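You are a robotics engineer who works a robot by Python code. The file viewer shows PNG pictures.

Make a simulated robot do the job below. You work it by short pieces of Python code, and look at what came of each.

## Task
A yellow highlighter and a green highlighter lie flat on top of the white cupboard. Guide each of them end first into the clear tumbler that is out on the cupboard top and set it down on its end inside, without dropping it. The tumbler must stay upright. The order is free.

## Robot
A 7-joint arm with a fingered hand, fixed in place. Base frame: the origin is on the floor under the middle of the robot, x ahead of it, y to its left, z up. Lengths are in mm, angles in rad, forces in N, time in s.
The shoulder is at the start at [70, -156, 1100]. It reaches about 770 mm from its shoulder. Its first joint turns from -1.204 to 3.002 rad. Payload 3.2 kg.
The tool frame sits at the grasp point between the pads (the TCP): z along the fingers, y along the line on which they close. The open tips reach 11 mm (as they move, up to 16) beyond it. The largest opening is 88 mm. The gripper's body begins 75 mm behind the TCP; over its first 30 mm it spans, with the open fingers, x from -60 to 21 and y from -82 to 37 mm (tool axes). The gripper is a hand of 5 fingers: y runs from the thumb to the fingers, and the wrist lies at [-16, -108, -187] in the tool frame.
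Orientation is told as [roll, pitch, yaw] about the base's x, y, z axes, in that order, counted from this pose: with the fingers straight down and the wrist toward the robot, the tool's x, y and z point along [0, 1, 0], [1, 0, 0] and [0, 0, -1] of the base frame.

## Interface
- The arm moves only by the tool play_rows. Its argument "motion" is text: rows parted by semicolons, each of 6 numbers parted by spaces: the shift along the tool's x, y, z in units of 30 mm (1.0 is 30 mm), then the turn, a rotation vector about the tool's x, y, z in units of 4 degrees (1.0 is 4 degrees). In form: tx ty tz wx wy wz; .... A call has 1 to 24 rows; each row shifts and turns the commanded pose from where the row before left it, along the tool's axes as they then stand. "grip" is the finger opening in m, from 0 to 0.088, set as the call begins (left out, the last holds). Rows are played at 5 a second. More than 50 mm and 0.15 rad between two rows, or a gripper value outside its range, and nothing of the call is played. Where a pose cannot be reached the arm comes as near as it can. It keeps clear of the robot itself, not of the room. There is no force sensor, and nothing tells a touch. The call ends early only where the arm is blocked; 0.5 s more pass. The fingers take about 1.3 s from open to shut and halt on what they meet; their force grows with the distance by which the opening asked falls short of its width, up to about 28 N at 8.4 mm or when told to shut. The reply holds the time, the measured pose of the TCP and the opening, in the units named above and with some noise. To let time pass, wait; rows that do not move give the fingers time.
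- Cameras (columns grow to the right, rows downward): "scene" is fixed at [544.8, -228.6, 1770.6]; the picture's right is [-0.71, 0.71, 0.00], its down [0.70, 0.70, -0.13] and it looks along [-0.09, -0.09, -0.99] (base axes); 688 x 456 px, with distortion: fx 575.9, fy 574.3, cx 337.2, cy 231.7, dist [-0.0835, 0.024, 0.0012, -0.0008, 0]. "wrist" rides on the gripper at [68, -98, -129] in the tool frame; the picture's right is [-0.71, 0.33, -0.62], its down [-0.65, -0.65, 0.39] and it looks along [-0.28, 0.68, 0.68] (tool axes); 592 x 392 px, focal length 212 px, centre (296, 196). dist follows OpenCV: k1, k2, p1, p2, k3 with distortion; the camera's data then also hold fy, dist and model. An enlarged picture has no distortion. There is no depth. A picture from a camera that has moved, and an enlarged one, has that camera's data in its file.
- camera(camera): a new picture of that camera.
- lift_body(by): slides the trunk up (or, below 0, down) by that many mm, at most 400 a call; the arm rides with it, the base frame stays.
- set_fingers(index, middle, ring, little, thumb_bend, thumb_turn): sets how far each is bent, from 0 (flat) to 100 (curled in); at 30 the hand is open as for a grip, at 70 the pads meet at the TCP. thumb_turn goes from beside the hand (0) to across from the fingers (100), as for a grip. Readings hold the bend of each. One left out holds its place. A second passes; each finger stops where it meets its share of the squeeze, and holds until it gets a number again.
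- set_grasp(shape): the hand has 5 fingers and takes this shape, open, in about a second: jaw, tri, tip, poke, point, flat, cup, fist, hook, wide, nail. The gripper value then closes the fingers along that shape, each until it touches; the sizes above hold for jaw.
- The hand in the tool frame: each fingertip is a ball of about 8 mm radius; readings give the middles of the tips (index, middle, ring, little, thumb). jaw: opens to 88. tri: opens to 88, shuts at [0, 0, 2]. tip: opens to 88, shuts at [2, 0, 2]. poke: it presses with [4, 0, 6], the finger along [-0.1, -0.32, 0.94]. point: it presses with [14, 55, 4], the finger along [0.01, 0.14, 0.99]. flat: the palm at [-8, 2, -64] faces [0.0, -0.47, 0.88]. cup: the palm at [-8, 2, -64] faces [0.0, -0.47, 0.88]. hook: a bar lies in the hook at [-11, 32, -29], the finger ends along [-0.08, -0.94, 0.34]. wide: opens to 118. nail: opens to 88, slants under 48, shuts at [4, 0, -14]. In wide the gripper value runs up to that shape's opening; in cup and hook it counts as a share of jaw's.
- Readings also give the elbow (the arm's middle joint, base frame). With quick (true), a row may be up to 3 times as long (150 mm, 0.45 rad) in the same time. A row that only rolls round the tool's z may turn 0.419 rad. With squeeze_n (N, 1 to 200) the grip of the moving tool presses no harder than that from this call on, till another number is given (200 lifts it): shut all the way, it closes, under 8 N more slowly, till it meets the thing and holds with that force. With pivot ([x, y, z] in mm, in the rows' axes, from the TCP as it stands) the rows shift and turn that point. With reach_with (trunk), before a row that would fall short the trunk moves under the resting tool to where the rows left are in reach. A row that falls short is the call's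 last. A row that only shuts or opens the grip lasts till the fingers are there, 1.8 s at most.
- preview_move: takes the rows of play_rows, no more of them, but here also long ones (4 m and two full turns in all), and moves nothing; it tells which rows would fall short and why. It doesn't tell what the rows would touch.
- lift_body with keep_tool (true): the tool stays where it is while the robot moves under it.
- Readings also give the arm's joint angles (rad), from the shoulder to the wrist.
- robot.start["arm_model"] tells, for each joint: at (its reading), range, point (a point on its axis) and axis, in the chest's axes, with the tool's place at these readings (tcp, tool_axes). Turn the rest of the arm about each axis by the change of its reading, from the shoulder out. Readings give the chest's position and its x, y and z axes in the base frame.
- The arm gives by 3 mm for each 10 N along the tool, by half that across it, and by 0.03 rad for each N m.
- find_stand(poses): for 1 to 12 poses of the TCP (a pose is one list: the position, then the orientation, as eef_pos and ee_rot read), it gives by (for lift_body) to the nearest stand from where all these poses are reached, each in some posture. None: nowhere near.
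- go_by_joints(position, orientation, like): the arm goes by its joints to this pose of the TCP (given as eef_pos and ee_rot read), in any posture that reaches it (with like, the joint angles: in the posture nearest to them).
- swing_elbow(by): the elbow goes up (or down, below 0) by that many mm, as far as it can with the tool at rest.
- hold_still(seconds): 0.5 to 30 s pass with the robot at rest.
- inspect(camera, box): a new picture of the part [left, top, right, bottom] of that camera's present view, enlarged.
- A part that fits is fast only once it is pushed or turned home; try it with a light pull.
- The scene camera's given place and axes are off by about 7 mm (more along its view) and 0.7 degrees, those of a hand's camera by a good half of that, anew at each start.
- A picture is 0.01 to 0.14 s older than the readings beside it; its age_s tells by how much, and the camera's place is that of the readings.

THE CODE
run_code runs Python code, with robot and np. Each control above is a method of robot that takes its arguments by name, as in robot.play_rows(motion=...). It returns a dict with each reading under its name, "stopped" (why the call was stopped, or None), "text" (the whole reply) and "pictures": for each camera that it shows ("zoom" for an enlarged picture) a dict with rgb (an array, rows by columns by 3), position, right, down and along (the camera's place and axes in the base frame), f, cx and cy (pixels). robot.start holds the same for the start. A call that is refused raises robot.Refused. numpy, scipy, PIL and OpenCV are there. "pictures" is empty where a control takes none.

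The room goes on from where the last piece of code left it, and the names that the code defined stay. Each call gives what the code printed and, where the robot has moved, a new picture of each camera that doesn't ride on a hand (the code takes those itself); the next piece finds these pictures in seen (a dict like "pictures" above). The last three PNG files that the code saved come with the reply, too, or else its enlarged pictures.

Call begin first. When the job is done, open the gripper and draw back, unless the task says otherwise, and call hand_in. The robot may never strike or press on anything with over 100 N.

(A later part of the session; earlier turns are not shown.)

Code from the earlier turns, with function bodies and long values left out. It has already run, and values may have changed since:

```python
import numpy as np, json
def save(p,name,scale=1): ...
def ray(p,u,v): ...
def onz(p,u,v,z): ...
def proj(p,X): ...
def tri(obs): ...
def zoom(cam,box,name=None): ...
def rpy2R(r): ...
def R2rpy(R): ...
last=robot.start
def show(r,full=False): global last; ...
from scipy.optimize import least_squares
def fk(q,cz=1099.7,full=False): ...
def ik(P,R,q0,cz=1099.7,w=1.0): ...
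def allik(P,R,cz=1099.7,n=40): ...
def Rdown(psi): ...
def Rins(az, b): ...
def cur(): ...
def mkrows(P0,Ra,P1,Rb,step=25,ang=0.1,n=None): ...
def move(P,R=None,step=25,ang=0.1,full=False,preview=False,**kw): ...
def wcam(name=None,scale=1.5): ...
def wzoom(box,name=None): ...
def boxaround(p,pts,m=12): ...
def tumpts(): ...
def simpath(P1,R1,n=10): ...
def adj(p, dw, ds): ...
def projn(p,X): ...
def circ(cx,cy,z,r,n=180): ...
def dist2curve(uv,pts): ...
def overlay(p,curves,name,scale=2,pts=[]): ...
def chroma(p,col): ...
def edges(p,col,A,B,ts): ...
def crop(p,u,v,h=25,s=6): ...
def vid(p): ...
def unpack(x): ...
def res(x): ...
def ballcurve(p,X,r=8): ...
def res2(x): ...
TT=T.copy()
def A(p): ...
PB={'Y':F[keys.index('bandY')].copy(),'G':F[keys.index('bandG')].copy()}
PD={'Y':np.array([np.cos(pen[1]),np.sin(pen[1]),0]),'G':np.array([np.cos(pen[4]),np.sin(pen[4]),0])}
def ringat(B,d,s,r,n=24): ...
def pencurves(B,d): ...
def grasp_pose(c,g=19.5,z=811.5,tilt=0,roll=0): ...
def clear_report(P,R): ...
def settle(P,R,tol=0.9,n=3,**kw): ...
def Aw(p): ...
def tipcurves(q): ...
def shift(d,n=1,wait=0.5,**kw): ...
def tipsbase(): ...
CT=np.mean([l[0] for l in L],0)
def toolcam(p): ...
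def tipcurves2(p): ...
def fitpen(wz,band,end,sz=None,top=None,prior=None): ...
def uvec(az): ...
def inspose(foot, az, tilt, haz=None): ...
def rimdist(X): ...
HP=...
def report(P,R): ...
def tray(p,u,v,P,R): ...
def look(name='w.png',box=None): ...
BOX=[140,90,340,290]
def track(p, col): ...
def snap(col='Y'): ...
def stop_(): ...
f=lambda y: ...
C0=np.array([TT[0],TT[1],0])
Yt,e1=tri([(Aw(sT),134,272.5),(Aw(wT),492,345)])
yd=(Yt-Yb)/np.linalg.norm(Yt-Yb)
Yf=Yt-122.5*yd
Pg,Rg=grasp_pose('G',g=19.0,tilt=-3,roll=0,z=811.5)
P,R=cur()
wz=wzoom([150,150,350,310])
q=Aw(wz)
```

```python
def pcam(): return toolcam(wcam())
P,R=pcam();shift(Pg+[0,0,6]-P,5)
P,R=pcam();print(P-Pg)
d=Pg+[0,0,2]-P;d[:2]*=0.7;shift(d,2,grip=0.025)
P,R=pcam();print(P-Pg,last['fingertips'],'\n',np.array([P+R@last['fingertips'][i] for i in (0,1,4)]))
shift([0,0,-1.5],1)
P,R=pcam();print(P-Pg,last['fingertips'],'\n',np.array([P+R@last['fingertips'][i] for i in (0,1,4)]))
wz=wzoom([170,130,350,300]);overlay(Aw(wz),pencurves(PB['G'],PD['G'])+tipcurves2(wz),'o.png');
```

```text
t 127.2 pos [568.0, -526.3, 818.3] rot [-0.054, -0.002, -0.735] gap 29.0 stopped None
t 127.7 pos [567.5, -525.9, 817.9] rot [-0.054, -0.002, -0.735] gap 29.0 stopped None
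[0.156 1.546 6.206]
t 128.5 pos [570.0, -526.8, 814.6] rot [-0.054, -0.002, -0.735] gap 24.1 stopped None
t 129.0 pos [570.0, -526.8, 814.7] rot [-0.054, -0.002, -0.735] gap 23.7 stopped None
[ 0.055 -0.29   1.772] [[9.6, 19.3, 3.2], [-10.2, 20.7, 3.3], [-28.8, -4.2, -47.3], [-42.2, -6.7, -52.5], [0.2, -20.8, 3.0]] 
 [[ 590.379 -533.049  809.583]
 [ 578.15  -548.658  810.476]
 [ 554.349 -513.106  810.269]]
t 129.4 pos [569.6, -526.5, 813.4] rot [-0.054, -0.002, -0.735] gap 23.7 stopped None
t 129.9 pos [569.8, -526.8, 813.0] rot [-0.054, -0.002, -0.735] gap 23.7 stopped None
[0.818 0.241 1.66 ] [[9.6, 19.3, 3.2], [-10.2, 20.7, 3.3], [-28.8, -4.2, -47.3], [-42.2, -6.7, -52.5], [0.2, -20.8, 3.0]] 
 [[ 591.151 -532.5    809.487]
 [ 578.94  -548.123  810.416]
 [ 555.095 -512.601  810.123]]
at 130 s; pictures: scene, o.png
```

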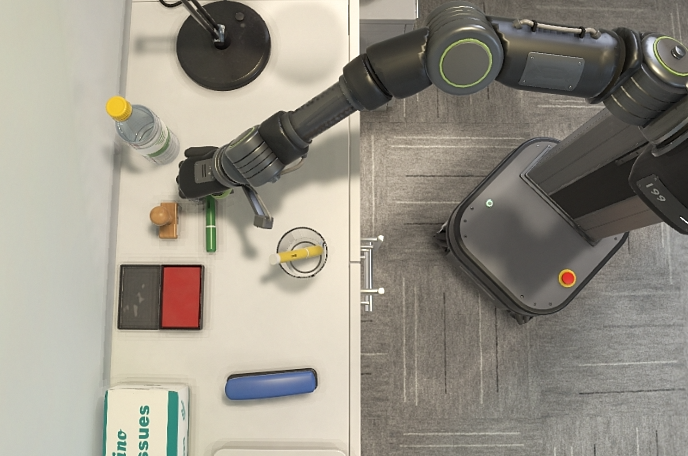

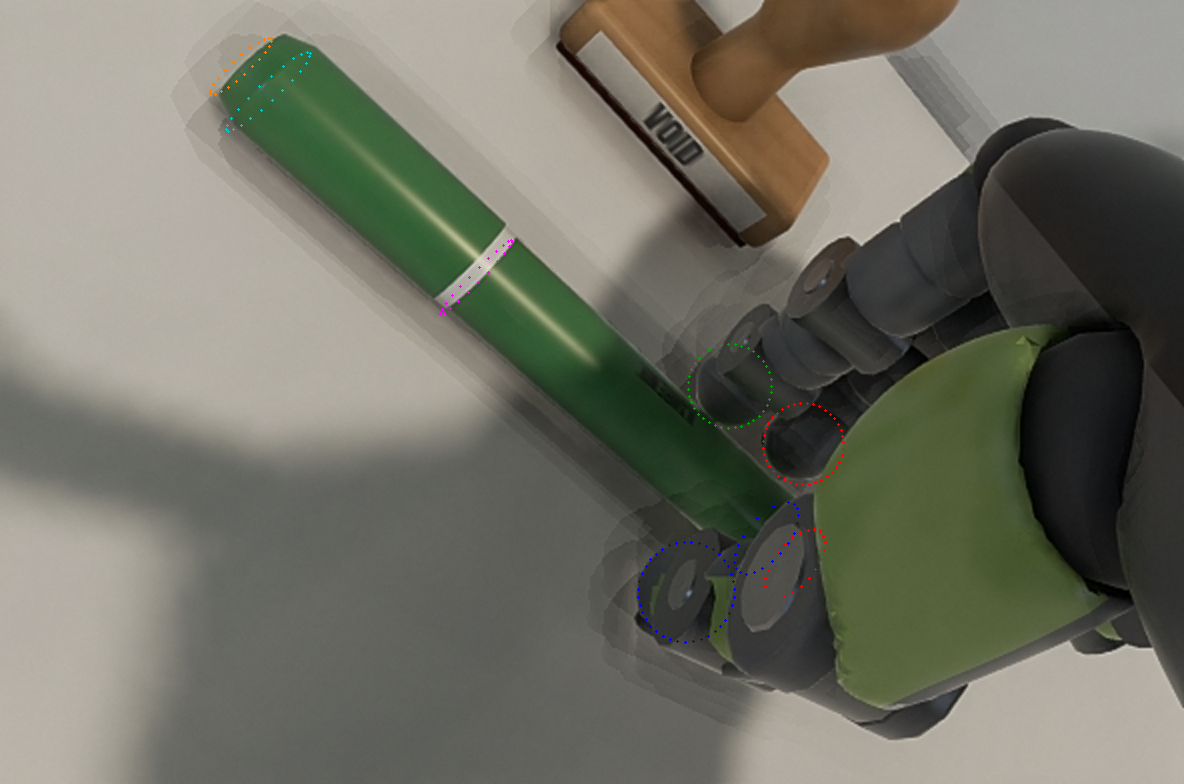

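```python
shift([0,0,-1.3],1)
P,R=pcam();print(P-Pg,last['fingertips'],'\n',np.array([P+R@last['fingertips'][i] for i in (0,1,4)]))
r=robot.play_rows(motion='0 0 0 0 0 0',grip=0.0,squeeze_n=7);show(r,True)
show(robot.hold_still(seconds=0.8),True)
wz=wzoom([170,130,350,300]);overlay(Aw(wz),pencurves(PB['G'],PD['G'])+tipcurves2(wz),'o1.png')
shift([0,0,24],4);print(last['fingertips'],last['bend'])
wz=wzoom([170,130,350,300]);overlay(Aw(wz),tipcurves2(wz),'o2.png');
sz=zoom('scene',[150,160,280,270],'s.png')
```

```text
t 130.3 pos [570.4, -527.3, 812.8] rot [-0.054, -0.003, -0.735] gap 23.7 stopped None
t 130.8 pos [570.3, -527.2, 812.8] rot [-0.054, -0.002, -0.735] gap 23.7 stopped None
[0.944 0.294 1.414] [[9.6, 19.3, 3.2], [-10.2, 20.7, 3.3], [-28.8, -4.2, -47.3], [-42.2, -6.7, -52.5], [0.2, -20.8, 3.0]] 
 [[ 591.278 -532.436  809.233]
 [ 579.076 -548.065  810.161]
 [ 555.213 -512.555  809.886]]
t 131.9 pos [570.0, -527.0, 813.2] rot [-0.051, 0.0, -0.734] gap 7.3 stopped None
 bend [65.0, 65.0, 95.0, 96.0, 66.0, 100.0] 
 tips [[9.2, 13.0, 1.6], [-9.1, 12.0, 4.0], [-28.8, -4.2, -47.3], [-42.2, -6.7, -52.5], [-0.6, -15.6, 1.9]] 
 q [1.925, 0.923, 0.431, 0.904, 1.81, 0.572, -2.391] elbow [228.9, -347.8, 1114.8] chest [1.2, -1.3, 1089.5]
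t 132.7 pos [569.9, -527.2, 813.3] rot [-0.053, -0.001, -0.733] gap 9.3 stopped None
 bend [66.0, 65.0, 99.0, 100.0, 68.0, 100.0] 
 tips [[9.7, 14.3, 2.2], [-8.9, 12.7, 4.1], [-27.5, -3.6, -52.2], [-41.0, -6.4, -57.2], [1.0, -14.1, 2.5]] 
 q [1.925, 0.923, 0.431, 0.906, 1.808, 0.572, -2.389] elbow [228.9, -347.8, 1114.8] chest [1.2, -1.3, 1089.5]
t 134.1 pos [568.2, -526.1, 836.2] rot [-0.054, 0.001, -0.734] gap 9.3 stopped None
t 134.6 pos [568.4, -526.5, 836.7] rot [-0.054, 0.001, -0.734] gap 10.6 stopped None
[[9.7, 14.3, 2.2], [-8.9, 12.7, 4.1], [-27.7, -2.9, -56.4], [-43.2, -5.4, -59.6], [1.0, -14.1, 2.5]] [66.0, 65.0, 100.0, 100.0, 67.0, 100.0]
at 135 s; pictures: scene, o1.png, o2.png, s.png
```

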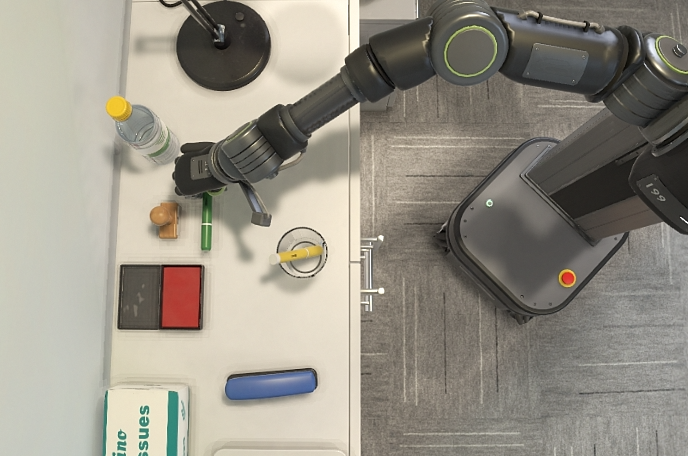

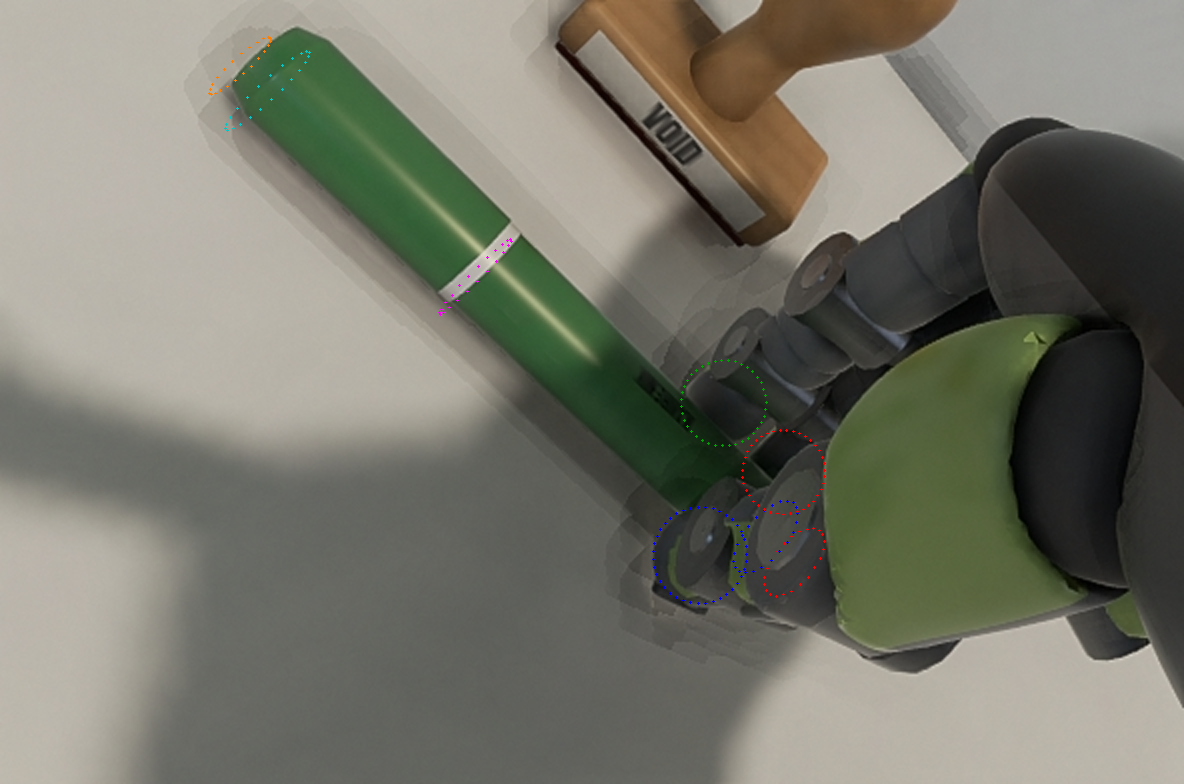

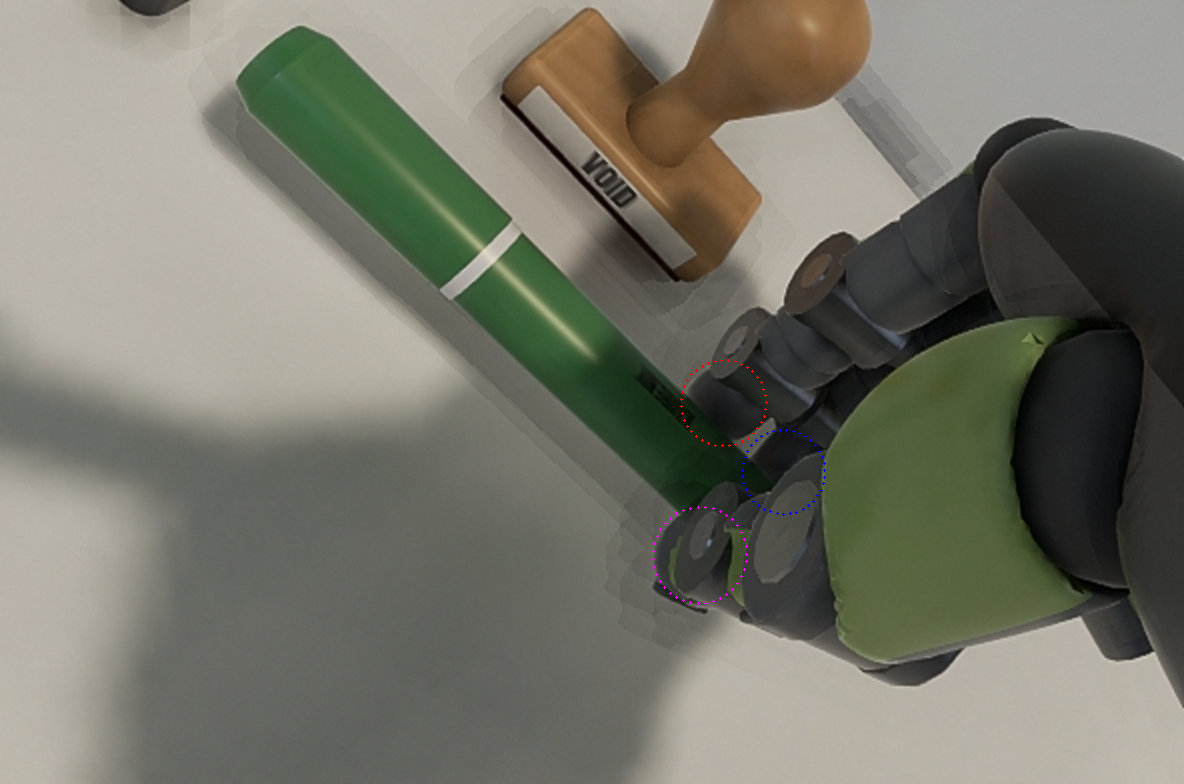

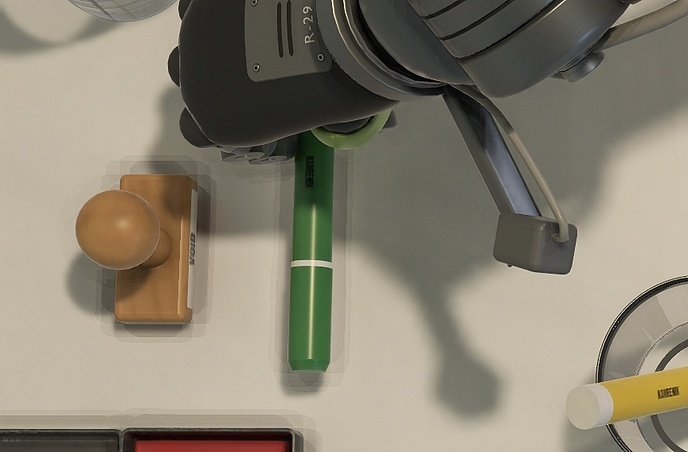

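```python
P,R=toolcam(wz)
Bw,e1=tri([(Aw(wz),240.7,130.3),(Aw(sz),311.5,264)]);Ew,e2=tri([(Aw(wz),134.5,26.5),(Aw(sz),309,370)])
Bt=R.T@(Bw-P);dt=R.T@(Ew-Bw);print('band',Bt,e1,'end',R.T@(Ew-P),e2,np.linalg.norm(dt));dt/=np.linalg.norm(dt);print(dt)
P,R=cur()
move(P+[0,0,90],R,step=12)
move([560,-470,1030],R,step=15)
move([580,-355,1045],Rdown(-68),step=15,ang=0.06,full=True)
def segdist(X,A_,B_):
    d=B_-A_;t=np.clip((X-A_)@d/(d@d),0,1);return np.linalg.norm(X-(A_+np.outer(t,d)),axis=1)
HP.update({'middle':([-9,13,4],8),'middle_open':([-9.5,19,3.5],8),'mDIP':([-9.5,23,-6],9.5),'index_open':([9.5,18.5,2.5],8)})
U1=uvec(-25);V1=uvec(65)
def clearances(P,R):
    S=np.arange(-79,43.6,2.5);X=P+(Bt+np.outer(S,dt))@R.T;rad=np.where(S>0,8.5,8)
    ins=X[:,2]<892;wall=32.3+(X[:,2]-812)*(37.8-32.3)/80
    c={'wall':np.min((wall-np.hypot(*(X[:,:2]-TT[:2]).T)-rad)[ins]) if ins.any() else 99,'yellow':np.min(segdist(X,Yf,Yt)-rad-8.3)}
    H=np.array([P+R@h for h,r in HP.values()]);hr=np.array([r for h,r in HP.values()])
    c['hand_rim']=min(rimdist(h)-r for h,r in zip(H,hr));c['hand_yellow']=np.min(segdist(H,Yf,Yt)-hr-8)
    return {k:round(float(v),1) for k,v in c.items()}
out=[]
for haz in (-40,-30,-20,-10,0):
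  for u in (-14,-10,-6,-2,2):
    for v in (-15,-17,-19,-21):
      for az in (-65,-55,-45,-35,-25):
        for tilt in (10,13,16,19,22):
            Pq,Rq=inspose(C0+u*U1+v*V1+[0,0,815],az,tilt,haz);c=clearances(Pq,Rq)
            out.append((min(c['wall']+1,c['yellow']+1,c['hand_rim'],c['hand_yellow']),haz,u,v,az,tilt,c))
for t in (10,13,16,19,22):
    for o in sorted([o for o in out if o[5]==t],key=lambda a:-a[0])[:5]: print(o)
```

```text
band [60.438  2.003  0.606] [0.1, 0.1] end [103.831   3.519  -2.7  ] [0.0, 0.0] 43.544492549733114
[ 0.997  0.035 -0.076]
t 136.5 pos [568.2, -526.4, 925.5] rot [-0.051, 0.002, -0.735] gap 9.9 stopped None
  err [-0.2  0.1 -1.2] [ 0.17 -0.07 -0.06]
t 138.5 pos [560.3, -470.2, 1029.1] rot [-0.056, 0.001, -0.735] gap 9.6 stopped None
  err [ 0.3 -0.2 -0.9] [-0.09  0.08 -0.06]
t 140.6 pos [579.2, -355.9, 1046.2] rot [-0.006, 0.0, -1.183] gap 9.6 stopped None
 bend [67.0, 65.0, 100.0, 100.0, 67.0, 100.0] 
 tips [[9.7, 14.3, 2.2], [-9.6, 11.6, 3.8], [-27.7, -2.9, -56.4], [-43.2, -5.4, -59.6], [-0.8, -14.0, 3.5]] 
 q [2.494, 0.565, 0.412, 1.203, 1.806, 1.326, -1.716] elbow [221.1, -278.9, 1243.5] chest [1.8, -1.4, 1089.7]
  err [-0.8 -0.9  1.2] [-0.13  0.32  0.22]
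(3.9, -40, -6, -19, -55, 10, {'wall': 3.4, 'yellow': 2.9, 'hand_rim': 15.6, 'hand_yellow': 6.6})
(3.9, -30, -6, -19, -55, 10, {'wall': 3.4, 'yellow': 2.9, 'hand_rim': 15.7, 'hand_yellow': 9.2})
(3.9, -20, -6, -19, -55, 10, {'wall': 3.4, 'yellow': 2.9, 'hand_rim': 15.7, 'hand_yellow': 12.0})
(3.9, -20, -2, -21, -35, 10, {'wall': 2.9, 'yellow': 3.2, 'hand_rim': 16.0, 'hand_yellow': 6.2})
(3.9, -10, -6, -19, -55, 10, {'wall': 3.4, 'yellow': 2.9, 'hand_rim': 13.6, 'hand_yellow': 14.8})
(3.7, -30, -6, -19, -45, 13, {'wall': 2.7, 'yellow': 2.9, 'hand_rim': 15.7, 'hand_yellow': 3.8})
(3.7, -20, -6, -19, -45, 13, {'wall': 2.7, 'yellow': 2.9, 'hand_rim': 15.4, 'hand_yellow': 6.7})
(3.7, -10, -6, -19, -45, 13, {'wall': 2.7, 'yellow': 2.9, 'hand_rim': 15.4, 'hand_yellow': 9.5})
(3.7, 0, -6, -19, -45, 13, {'wall': 2.7, 'yellow': 2.9, 'hand_rim': 15.1, 'hand_yellow': 12.4})
(3.3, -40, -10, -19, -45, 13, {'wall': 2.5, 'yellow': 2.3, 'hand_rim': 16.2, 'hand_yellow': 4.2})
(3.1, -10, -6, -19, -35, 16, {'wall': 2.1, 'yellow': 2.2, 'hand_rim': 14.8, 'hand_yellow': 3.6})
(3.1, 0, -6, -19, -35, 16, {'wall': 2.1, 'yellow': 2.2, 'hand_rim': 14.6, 'hand_yellow': 6.4})
(3.1, 0, -6, -21, -25, 16, {'wall': 2.2, 'yellow': 2.1, 'hand_rim': 14.8, 'hand_yellow': 5.4})
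(2.7, -10, -6, -21, -25, 16, {'wall': 2.2, 'yellow': 2.1, 'hand_rim': 15.2, 'hand_yellow': 2.7})
(2.6, -20, -10, -19, -35, 16, {'wall': 2.5, 'yellow': 1.6, 'hand_rim': 15.0, 'hand_yellow': 3.9})
(2.5, -10, -10, -19, -35, 19, {'wall': 1.5, 'yellow': 2.3, 'hand_rim': 13.6, 'hand_yellow': 2.5})
(2.5, 0, -10, -19, -35, 19, {'wall': 1.5, 'yellow': 2.3, 'hand_rim': 13.2, 'hand_yellow': 5.4})
(2.1, -30, -14, -17, -45, 19, {'wall': 1.8, 'yellow': 1.1, 'hand_rim': 14.0, 'hand_yellow': 2.2})
(2.1, -20, -14, -17, -45, 19, {'wall': 1.8, 'yellow': 1.1, 'hand_rim': 13.5, 'hand_yellow': 5.0})
(2.1, -10, -14, -17, -45, 19, {'wall': 1.8, 'yellow': 1.1, 'hand_rim': 13.1, 'hand_yellow': 7.9})
(1.4, 0, -14, -17, -35, 22, {'wall': 2.0, 'yellow': 0.4, 'hand_rim': 11.1, 'hand_yellow': 3.7})
(1.4, 0, -14, -19, -35, 22, {'wall': 0.4, 'yellow': 2.3, 'hand_rim': 11.7, 'hand_yellow': 4.2})
(1.3, -10, -14, -19, -35, 22, {'wall': 0.4, 'yellow': 2.3, 'hand_rim': 12.1, 'hand_yellow': 1.3})
(0.9, -10, -14, -15, -45, 22, {'wall': 0.1, 'yellow': -0.1, 'hand_rim': 11.8, 'hand_yellow': 3.5})
(0.9, 0, -14, -15, -45, 22, {'wall': 0.1, 'yellow': -0.1, 'hand_rim': 11.4, 'hand_yellow': 6.4})
at 141 s; pictures: scene
```

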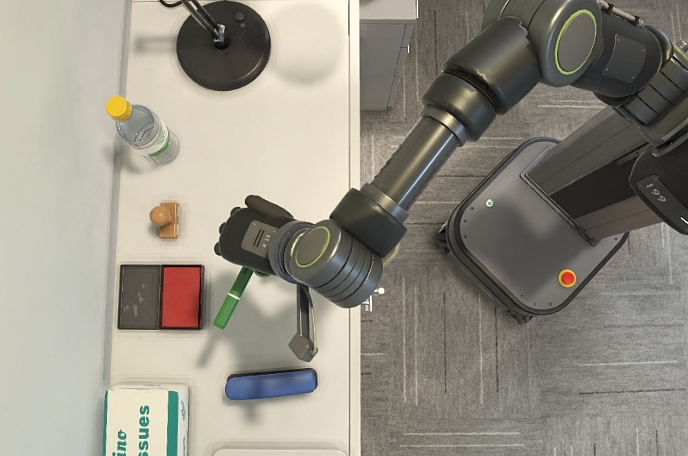

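```python
show(robot.lift_body(by=105,keep_tool=True),True)
HAZ=-17
Pf,Rf=inspose(C0-8*U1-18.5*V1+[0,0,815],-45,15,HAZ);print(clearances(Pf,Rf));report(Pf,Rf)
Pt,Rt=inspose(C0-4*U1-20.5*V1+[0,0,945],-45,9,HAZ);print(Pt)
simpath(Pt,Rt,6)
move(Pt,Rt,preview=True)
```

```text
t 142.9 pos [579.1, -355.7, 1045.9] rot [-0.006, 0.0, -1.182] gap 8.5 stopped None
 bend [67.0, 65.0, 100.0, 100.0, 67.0, 100.0] 
 tips [[8.4, 13.1, 2.1], [-9.6, 11.6, 3.8], [-27.7, -2.9, -56.4], [-43.2, -5.4, -59.6], [-0.7, -14.7, 2.8]] 
 q [2.377, 0.581, 0.321, 1.349, 1.731, 1.119, -1.51] elbow [235.0, -286.7, 1327.7] chest [1.9, -2.1, 1193.8]
{'wall': 2.1, 'yellow': 2.7, 'hand_rim': 15.1, 'hand_yellow': 6.5}
 TCP [ 531.4 -362.3  916.4] {'index': 19.8, 'index_open': 21.2, 'iDIP': 27.2, 'iPIP': 20.9, 'iMCP': 21.2, 'thumb': 15.4, 'thumb_open': 16.7, 'tDIP': 15.1, 'tMCP': 23.4, 'tbase': 36.7, 'middle': 29.5, 'middle_open': 32.6, 'mDIP': 37.9}
 pen to rim 2.0 foot [-15.  -13.5 815.5] cam [ 371. -408.  862.]
[ 526.595 -358.249 1048.199]
[ 2.51  0.54  0.18  1.66  1.33  0.99 -1.39] 0.0 elb [ 220. -278. 1351.] wr [ 478. -232. 1198.] cam [ 553. -204. 1133.] pen [ 654. -290. 1028.]
[ 2.58  0.54  0.06  1.91  0.8   0.98 -1.23] 0.0 elb [ 208. -281. 1360.] wr [ 427. -228. 1156.] cam [ 494. -199. 1084.] pen [ 623. -277. 1007.]
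[ 2.6   0.56 -0.1   2.07  0.24  1.05 -1.13] 0.0 elb [ 201. -288. 1359.] wr [ 379. -248. 1116.] cam [ 439. -223. 1037.] pen [ 590. -278.  983.]
[ 2.58  0.54 -0.3   2.12 -0.29  1.16 -1.05] 0.0 elb [ 204. -289. 1357.] wr [ 342. -291. 1086.] cam [ 397. -273. 1001.] pen [ 560. -293.  962.]
[ 2.49  0.49 -0.49  2.04 -0.74  1.32 -1.02] 0.0 elb [ 219. -282. 1349.] wr [ 320. -347. 1070.] cam [ 373. -340.  982.] pen [ 538. -320.  947.]
[ 2.37  0.45 -0.63  1.87 -1.08  1.49 -1.06] 0.0 elb [ 237. -277. 1334.] wr [ 317. -407. 1072.] cam [ 371. -410.  985.] pen [ 524. -353.  940.]
every row is in reach
fingertips at the last pose, as now bent (base frame): [[541.0, -345.0, 1041.0], [542.0, -351.0, 1059.0], [483.0, -341.0, 1082.0], [479.0, -345.0, 1096.0], [528.0, -371.0, 1044.0]]
at 143 s; pictures: scene
```

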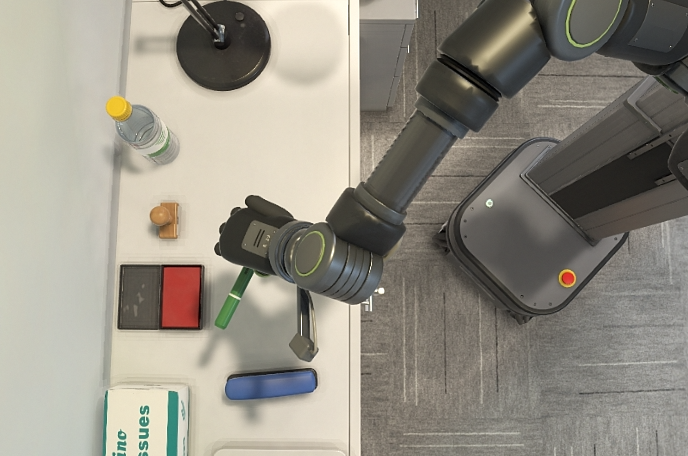

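```python
move(Pt,Rt,ang=0.07,full=True);show(robot.hold_still(seconds=0.6))
w=look('w.png')
wz=wzoom([170,130,350,300]);P,R=toolcam(wz);B=P+R@Bt;d=R@dt
overlay(Aw(wz),[ringat(B,d,0,8.3),ringat(B,d,43.5,6.3)]+tipcurves2(wz),'o.png');
sz=zoom('scene',[240,180,360,290]);overlay(Aw(sz),[circ(*TT,n=90),ringat(B,d,-79,7.5),ringat(Yt,yd,0,7.5)],'s.png');
```

```text
t 151.5 pos [526.4, -357.5, 1046.7] rot [-1.51, -0.039, 1.269] gap 8.4 stopped None
 bend [67.0, 66.0, 100.0, 100.0, 67.0, 100.0] 
 tips [[8.4, 13.1, 2.1], [-9.6, 11.6, 3.8], [-27.7, -2.9, -56.4], [-43.2, -5.4, -59.6], [-0.7, -14.7, 2.8]] 
 q [2.307, 0.353, -0.66, 1.892, -0.99, 1.569, -1.031] elbow [253.0, -257.0, 1330.5] chest [1.5, -2.3, 1193.3]
  err [-0.2  0.7 -1.5] [-0.   -0.13 -0.02]
t 152.1 pos [526.5, -357.5, 1046.7] rot [-1.51, -0.038, 1.268] gap 8.4 stopped None
 TCP [ 524.1 -357.  1048. ] {'index': 142.1, 'index_open': 142.2, 'iDIP': 142.8, 'iPIP': 140.7, 'iMCP': 138.8, 'thumb': 147.3, 'thumb_open': 147.3, 'tDIP': 144.9, 'tMCP': 143.7, 'tbase': 140.6, 'middle': 159.0, 'middle_open': 160.6, 'mDIP': 160.2}
 pen to rim 48.0 foot [-14.4 -15.9 945.3] cam [ 369. -408.  984.]
at 152 s; pictures: scene, w.png, o.png, s.png
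```

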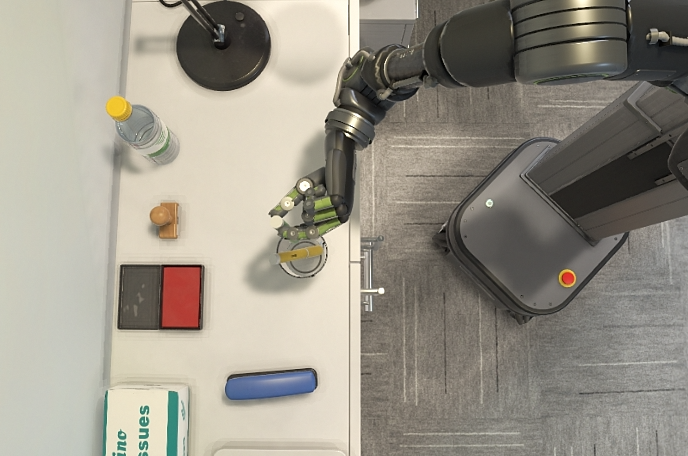

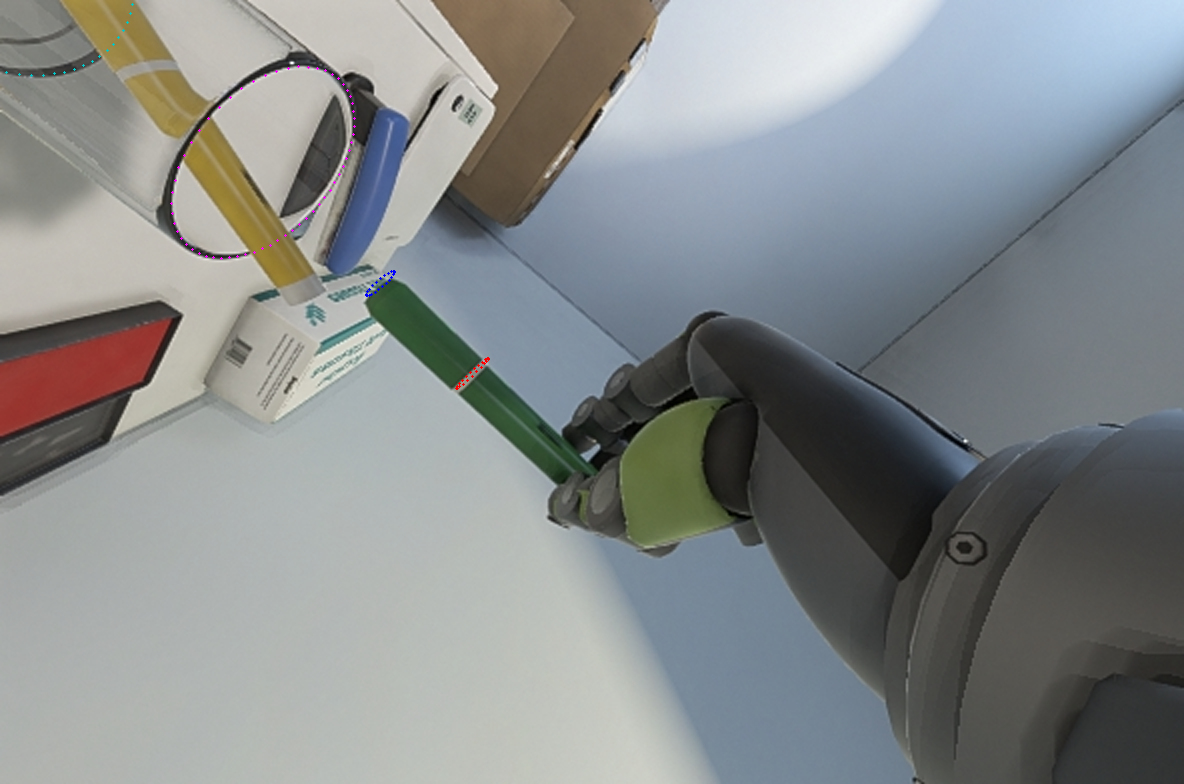

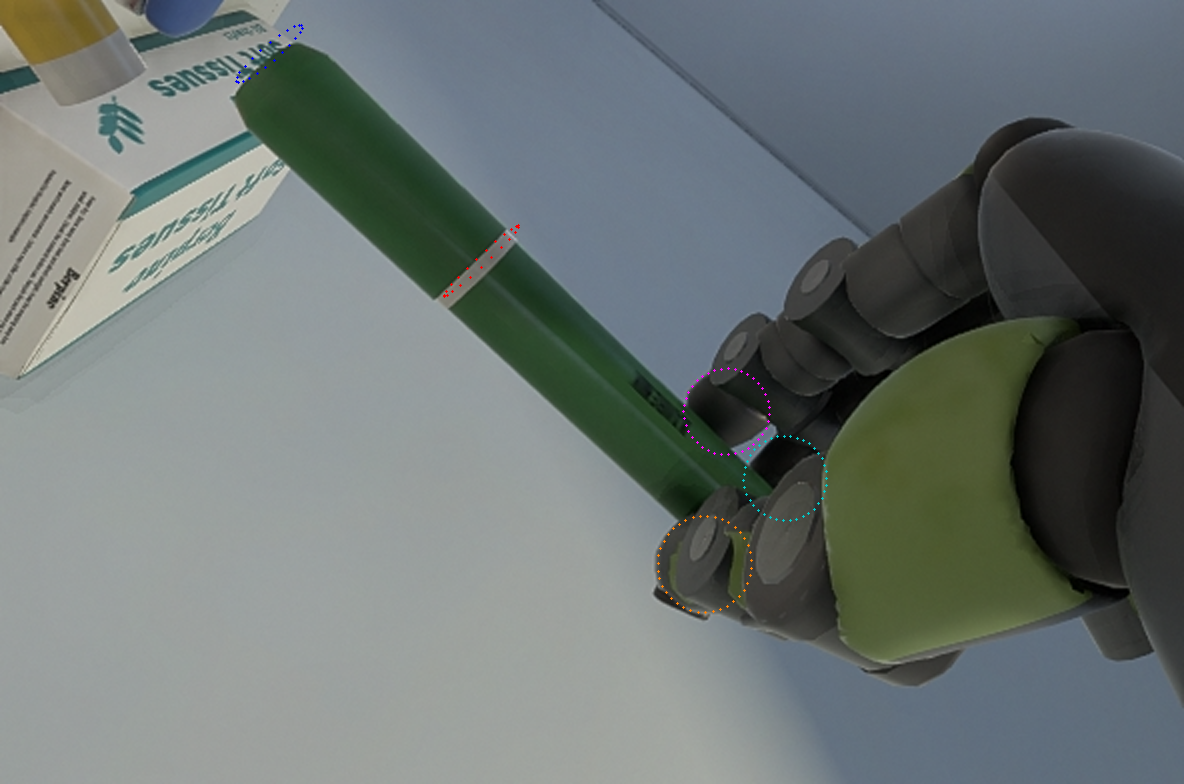

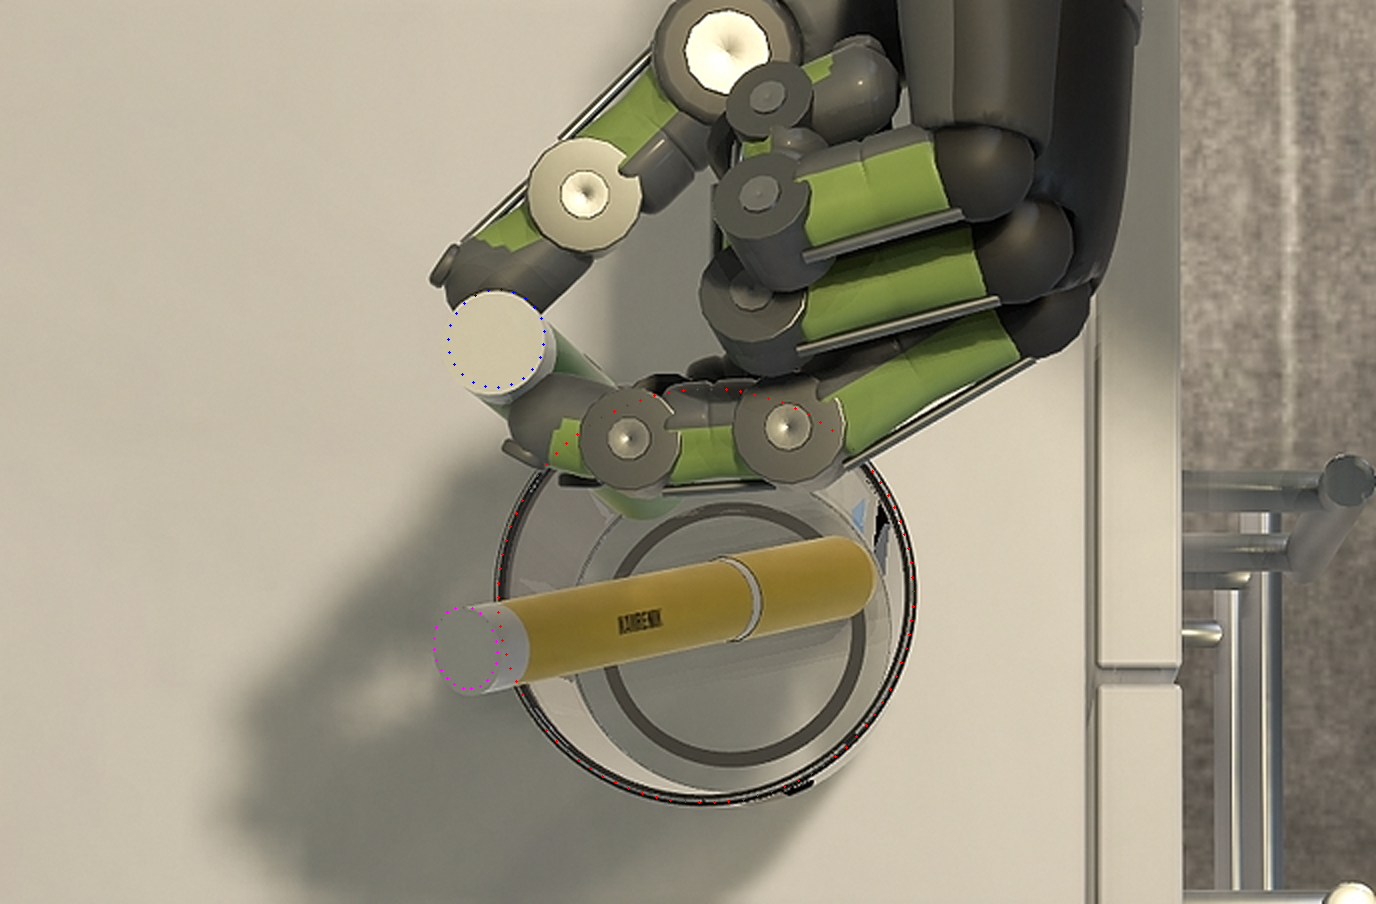

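```python
Bt,dt=fitpen(wz,(238.3,134.5),(132,35),sz,(248,171),(Bt,dt));print(Bt,dt,Bt+43.5*dt)
P,R=toolcam(wz);B=P+R@Bt;d=R@dt
overlay(Aw(sz),[ringat(B,d,39.5,8.4),ringat(B,d,43.5,6.3)],'s0.png')
def uvz(X): return np.array([(X-C0)@U1,(X-C0)@V1,X[2]]).round(1)
def status():
    w=wcam();P,R=toolcam(w);print('  foot uvz',uvz(P+R@(Bt+43.5*dt)),'top',uvz(P+R@(Bt-79*dt)),clearances(P,R));return P,R
path=[(-4,-20,900,-45,9),(-4,-21,870,-45,9),(-5,-20.5,845,-45,11),(-7,-19,826,-45,14),(-8,-18.5,816,-45,15)]
for u,v,z,az,tl in path:
    print((u,v,z),clearances(*inspose(C0+u*U1+v*V1+[0,0,z],az,tl,HAZ)))
def goto(u,v,z,az,tl,step=6):
    P1,R1=inspose(C0+u*U1+v*V1+[0,0,z],az,tl,HAZ)
    P0,Ra=toolcam(wcam());Pe,Re=cur();P0=0.75*P0+0.25*Pe
    r=robot.play_rows(motion=';'.join(mkrows(P0,Ra,P1,R1,step,0.03)));show(r);show(robot.hold_still(seconds=0.5))
    return status()
def both(n1='w.png',n2='s.png'):
    w=wzoom(BOX);P,R=toolcam(w);B=P+R@Bt;d=R@dt
    overlay(Aw(w),[ringat(B,d,0,8.3),ringat(B,d,43.5,6.3),circ(*TT,n=60),ringat(Yt,yd,0,7.5)],n1)
    s=zoom('scene',[255,205,355,290]);overlay(Aw(s),[circ(*TT,n=90),ringat(B,d,-79,7.5),ringat(Yt,yd,0,7.5),ringat(B,d,39.5,8.4)],n2,1.5)
    return w,s
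goto(*path[0],step=8);both();
```

```text
res [ 0.2 -0.1 -0.1 -0.2 -0.2 -0.2 -0.3 -0.6  0.8 -0.6  0.4]
[59.97   1.077  1.793] [ 0.998  0.017 -0.065] [103.373   1.826  -1.018]
(-4, -20, 900) {'wall': 99.0, 'yellow': 16.9, 'hand_rim': 95.9, 'hand_yellow': 70.7}
(-4, -21, 870) {'wall': 6.4, 'yellow': 4.8, 'hand_rim': 67.3, 'hand_yellow': 45.5}
(-5, -20.5, 845) {'wall': 5.0, 'yellow': 1.3, 'hand_rim': 44.4, 'hand_yellow': 27.1}
(-7, -19, 826) {'wall': 3.8, 'yellow': 1.7, 'hand_rim': 25.4, 'hand_yellow': 13.8}
(-8, -18.5, 816) {'wall': 2.1, 'yellow': 2.6, 'hand_rim': 15.5, 'hand_yellow': 7.6}
t 153.6 pos [529.1, -358.2, 1003.8] rot [-1.499, -0.057, 1.268] gap 8.4 stopped None
t 154.1 pos [528.7, -358.6, 1003.6] rot [-1.497, -0.055, 1.268] gap 8.4 stopped None
  foot uvz [ -2.7 -19.1 900.7] top [  15.5  -25.7 1021.7] {'wall': 99.0, 'yellow': 15.9, 'hand_rim': 96.3, 'hand_yellow': 70.6}
at 154 s; pictures: scene, s0.png, w.png, s.png
```

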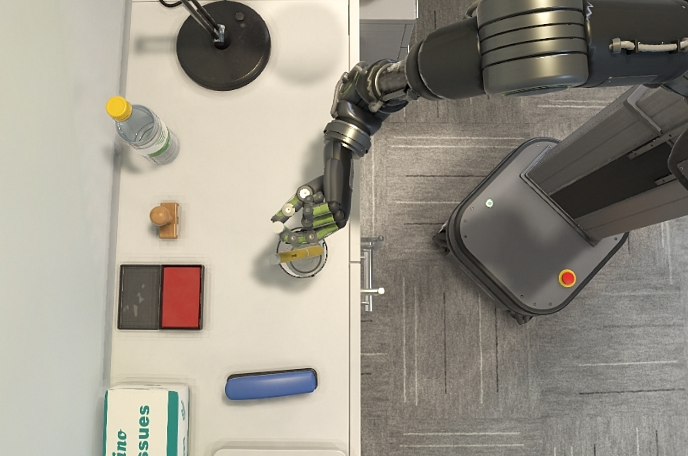

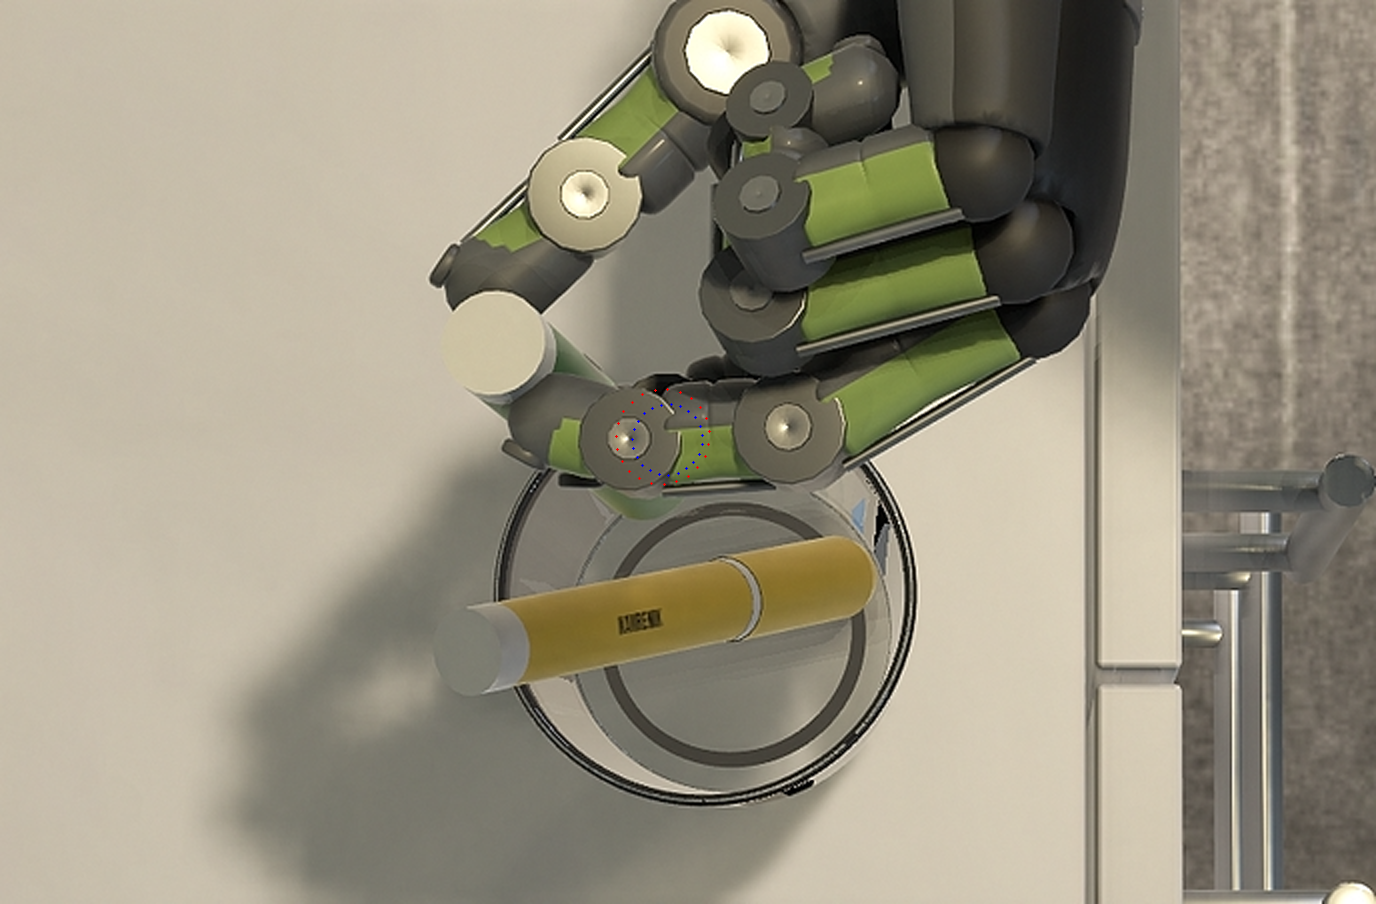

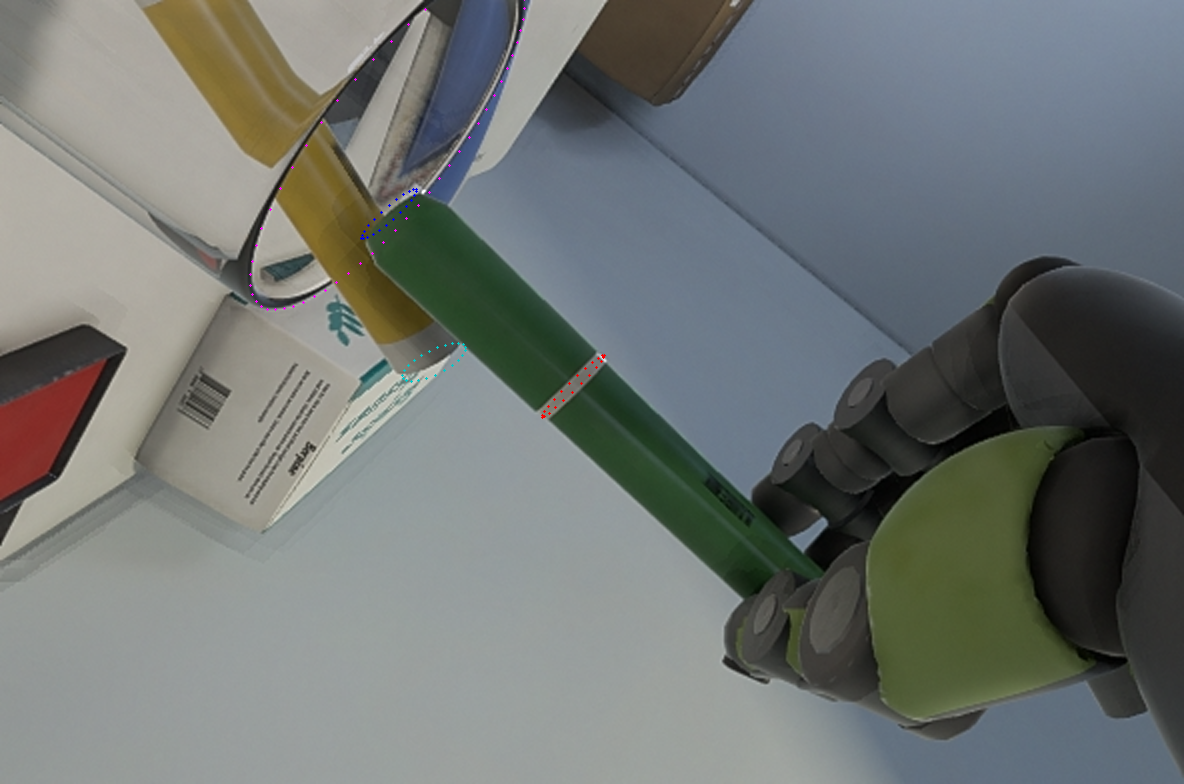

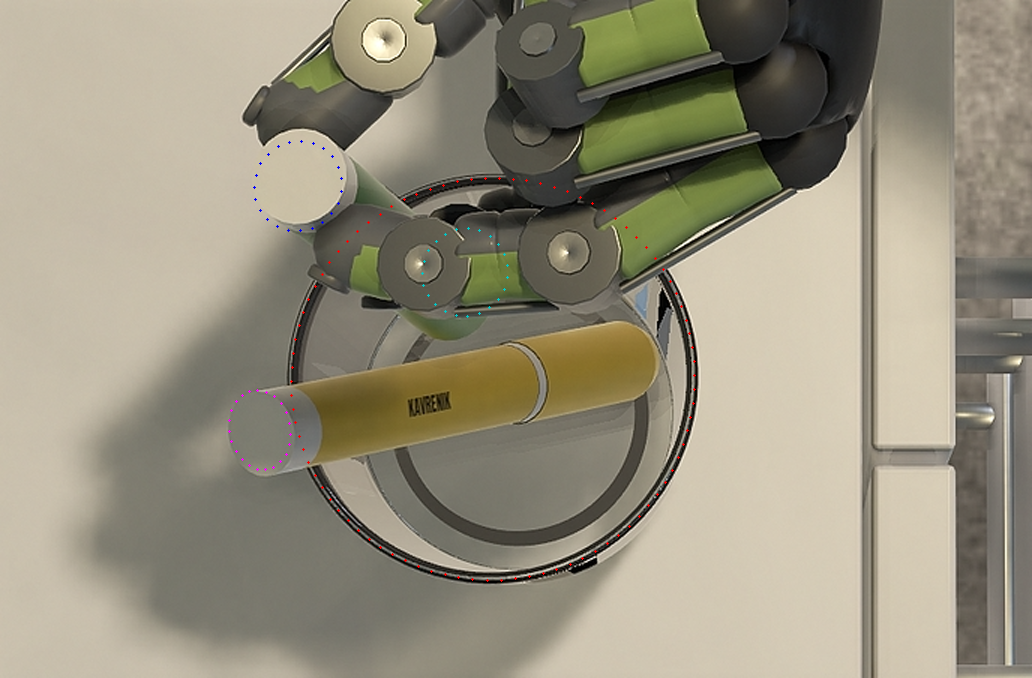

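```python
w,s_=both()
wz=wzoom([170,130,350,300]);save(wz,'wz.png',2)
sF=zoom('scene',[280,225,320,255]);save(sF,'sF.png',1.5)
import os;os.remove('w.png');os.remove('s.png')
```

```text
at 154 s; pictures: wz.png, sF.png
```

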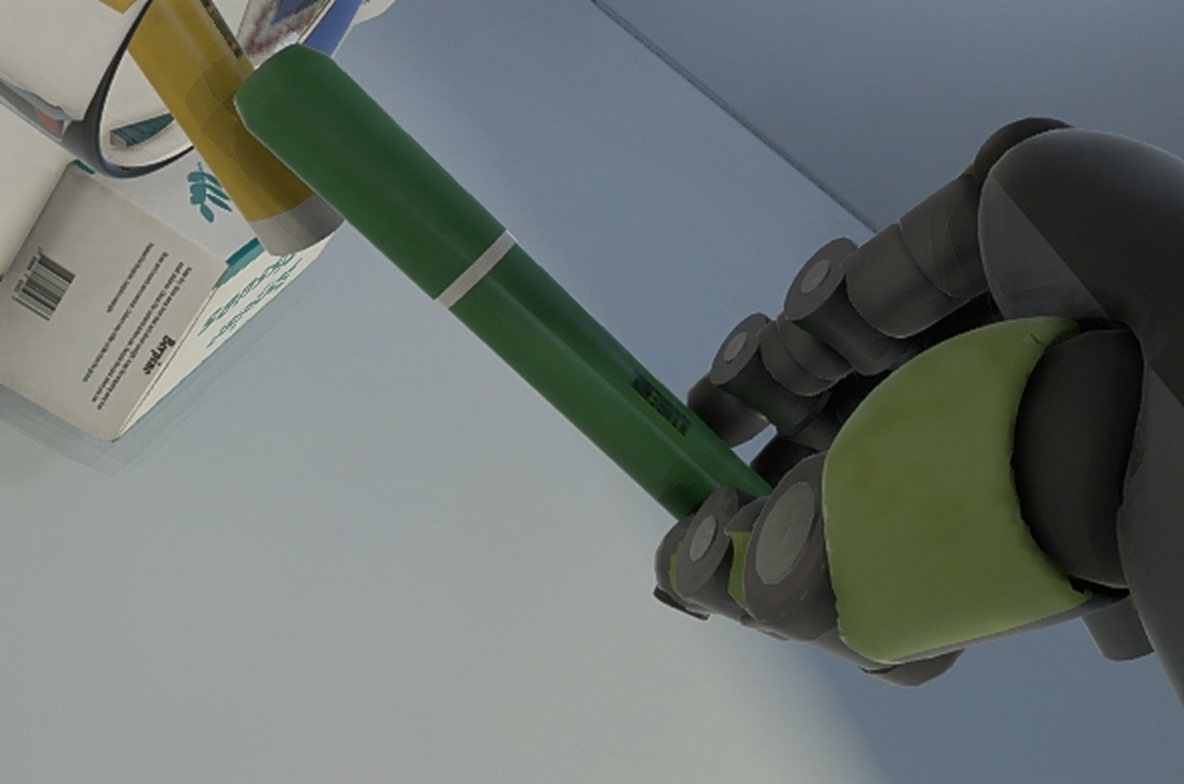

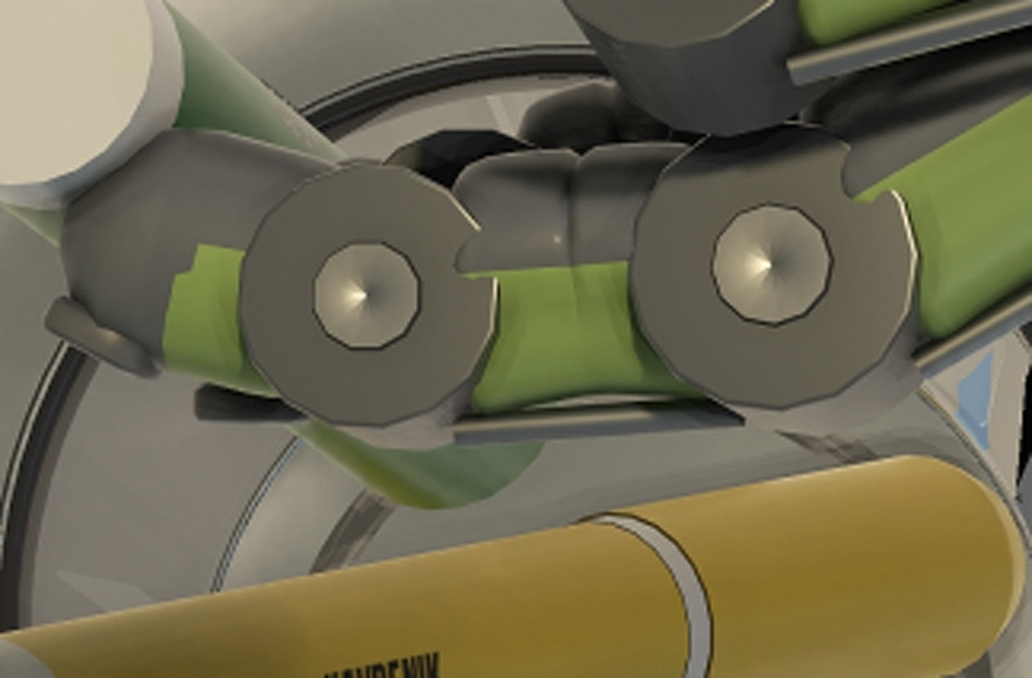

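```python
P,R=toolcam(wz)
sil=np.array([(385,497),(440,509),(490,498),(525,473),(543,443)])/1.5
def f(x):
    B=x[:3];d=np.array([1,x[3],x[4]]);d/=np.linalg.norm(d);Lc=x[5]
    o=list((projn(Aw(wz),P+R@B)[0]-(238.3,134.5))/1.0)+list((projn(Aw(wz),P+R@(B+Lc*d))[0]-(133,35.5))/1.5)
    o+=list((projn(Aw(s_),P+R@(B-79*d))[0]-np.array((296,178))/1.5)/3)
    o+=list(dist2curve(projn(Aw(sF),ringat(P+R@B,R@d,Lc-4,8.4,60)[:-1]),sil)/6)
    o+=[(Lc-43.8)/0.7]
    return np.array(o)
r_=least_squares(f,np.r_[Bt,dt[1:],43.5]);print(r_.x,r_.fun.round(1))
Bt=r_.x[:3];dt=np.array([1,r_.x[3],r_.x[4]]);dt/=np.linalg.norm(dt);print('foot',Bt+43.5*dt,'top',Bt-79*dt)
status()
path=[(-4,-22.5,897,-45,9),(-4,-23,870,-45,9),(-5,-22,845,-45,11),(-7,-19.5,826,-45,14),(-8,-18.5,816,-45,15)]
for u,v,z,az,tl in path:
    Pq,Rq=inspose(C0+u*U1+v*V1+[0,0,z],az,tl,HAZ);print((u,v,z),clearances(Pq,Rq),(Pq+Rq@CT).round())
goto(*path[0],step=4);both();
```

```text
[59.813  2.779  4.549  0.052 -0.023 43.797] [-0.3  0.4 -0.1  0.4  0.3  0.2 -0.3  0.   0.1  0.3  0.8 -0. ]
foot [103.244   5.016   3.54 ] top [-19.061  -1.285   6.382]
  foot uvz [  1.4 -15.4 900.7] top [  15.2  -26.8 1021.8] {'wall': 99.0, 'yellow': 11.2, 'hand_rim': 96.3, 'hand_yellow': 70.6}
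(-4, -22.5, 897) {'wall': 99.0, 'yellow': 16.8, 'hand_rim': 93.9, 'hand_yellow': 68.1} [ 367. -412.  945.]
(-4, -23, 870) {'wall': 4.4, 'yellow': 6.6, 'hand_rim': 67.2, 'hand_yellow': 45.8} [ 366. -413.  918.]
(-5, -22, 845) {'wall': 3.5, 'yellow': 2.7, 'hand_rim': 44.3, 'hand_yellow': 27.7} [ 367. -412.  895.]
(-7, -19.5, 826) {'wall': 3.3, 'yellow': 2.2, 'hand_rim': 26.5, 'hand_yellow': 14.3} [ 368. -411.  880.]
(-8, -18.5, 816) {'wall': 2.1, 'yellow': 2.6, 'hand_rim': 16.1, 'hand_yellow': 8.0} [ 368. -410.  871.]
t 154.8 pos [525.6, -360.6, 999.8] rot [-1.463, -0.027, 1.278] gap 8.4 stopped None
t 155.3 pos [525.5, -360.5, 999.8] rot [-1.463, -0.027, 1.278] gap 8.4 stopped None
  foot uvz [ -3.1 -20.8 898.2] top [  14.1  -27.9 1019.3] {'wall': 99.0, 'yellow': 15.8, 'hand_rim': 95.1, 'hand_yellow': 69.0}
at 155 s; pictures: scene, w.png, s.png
```

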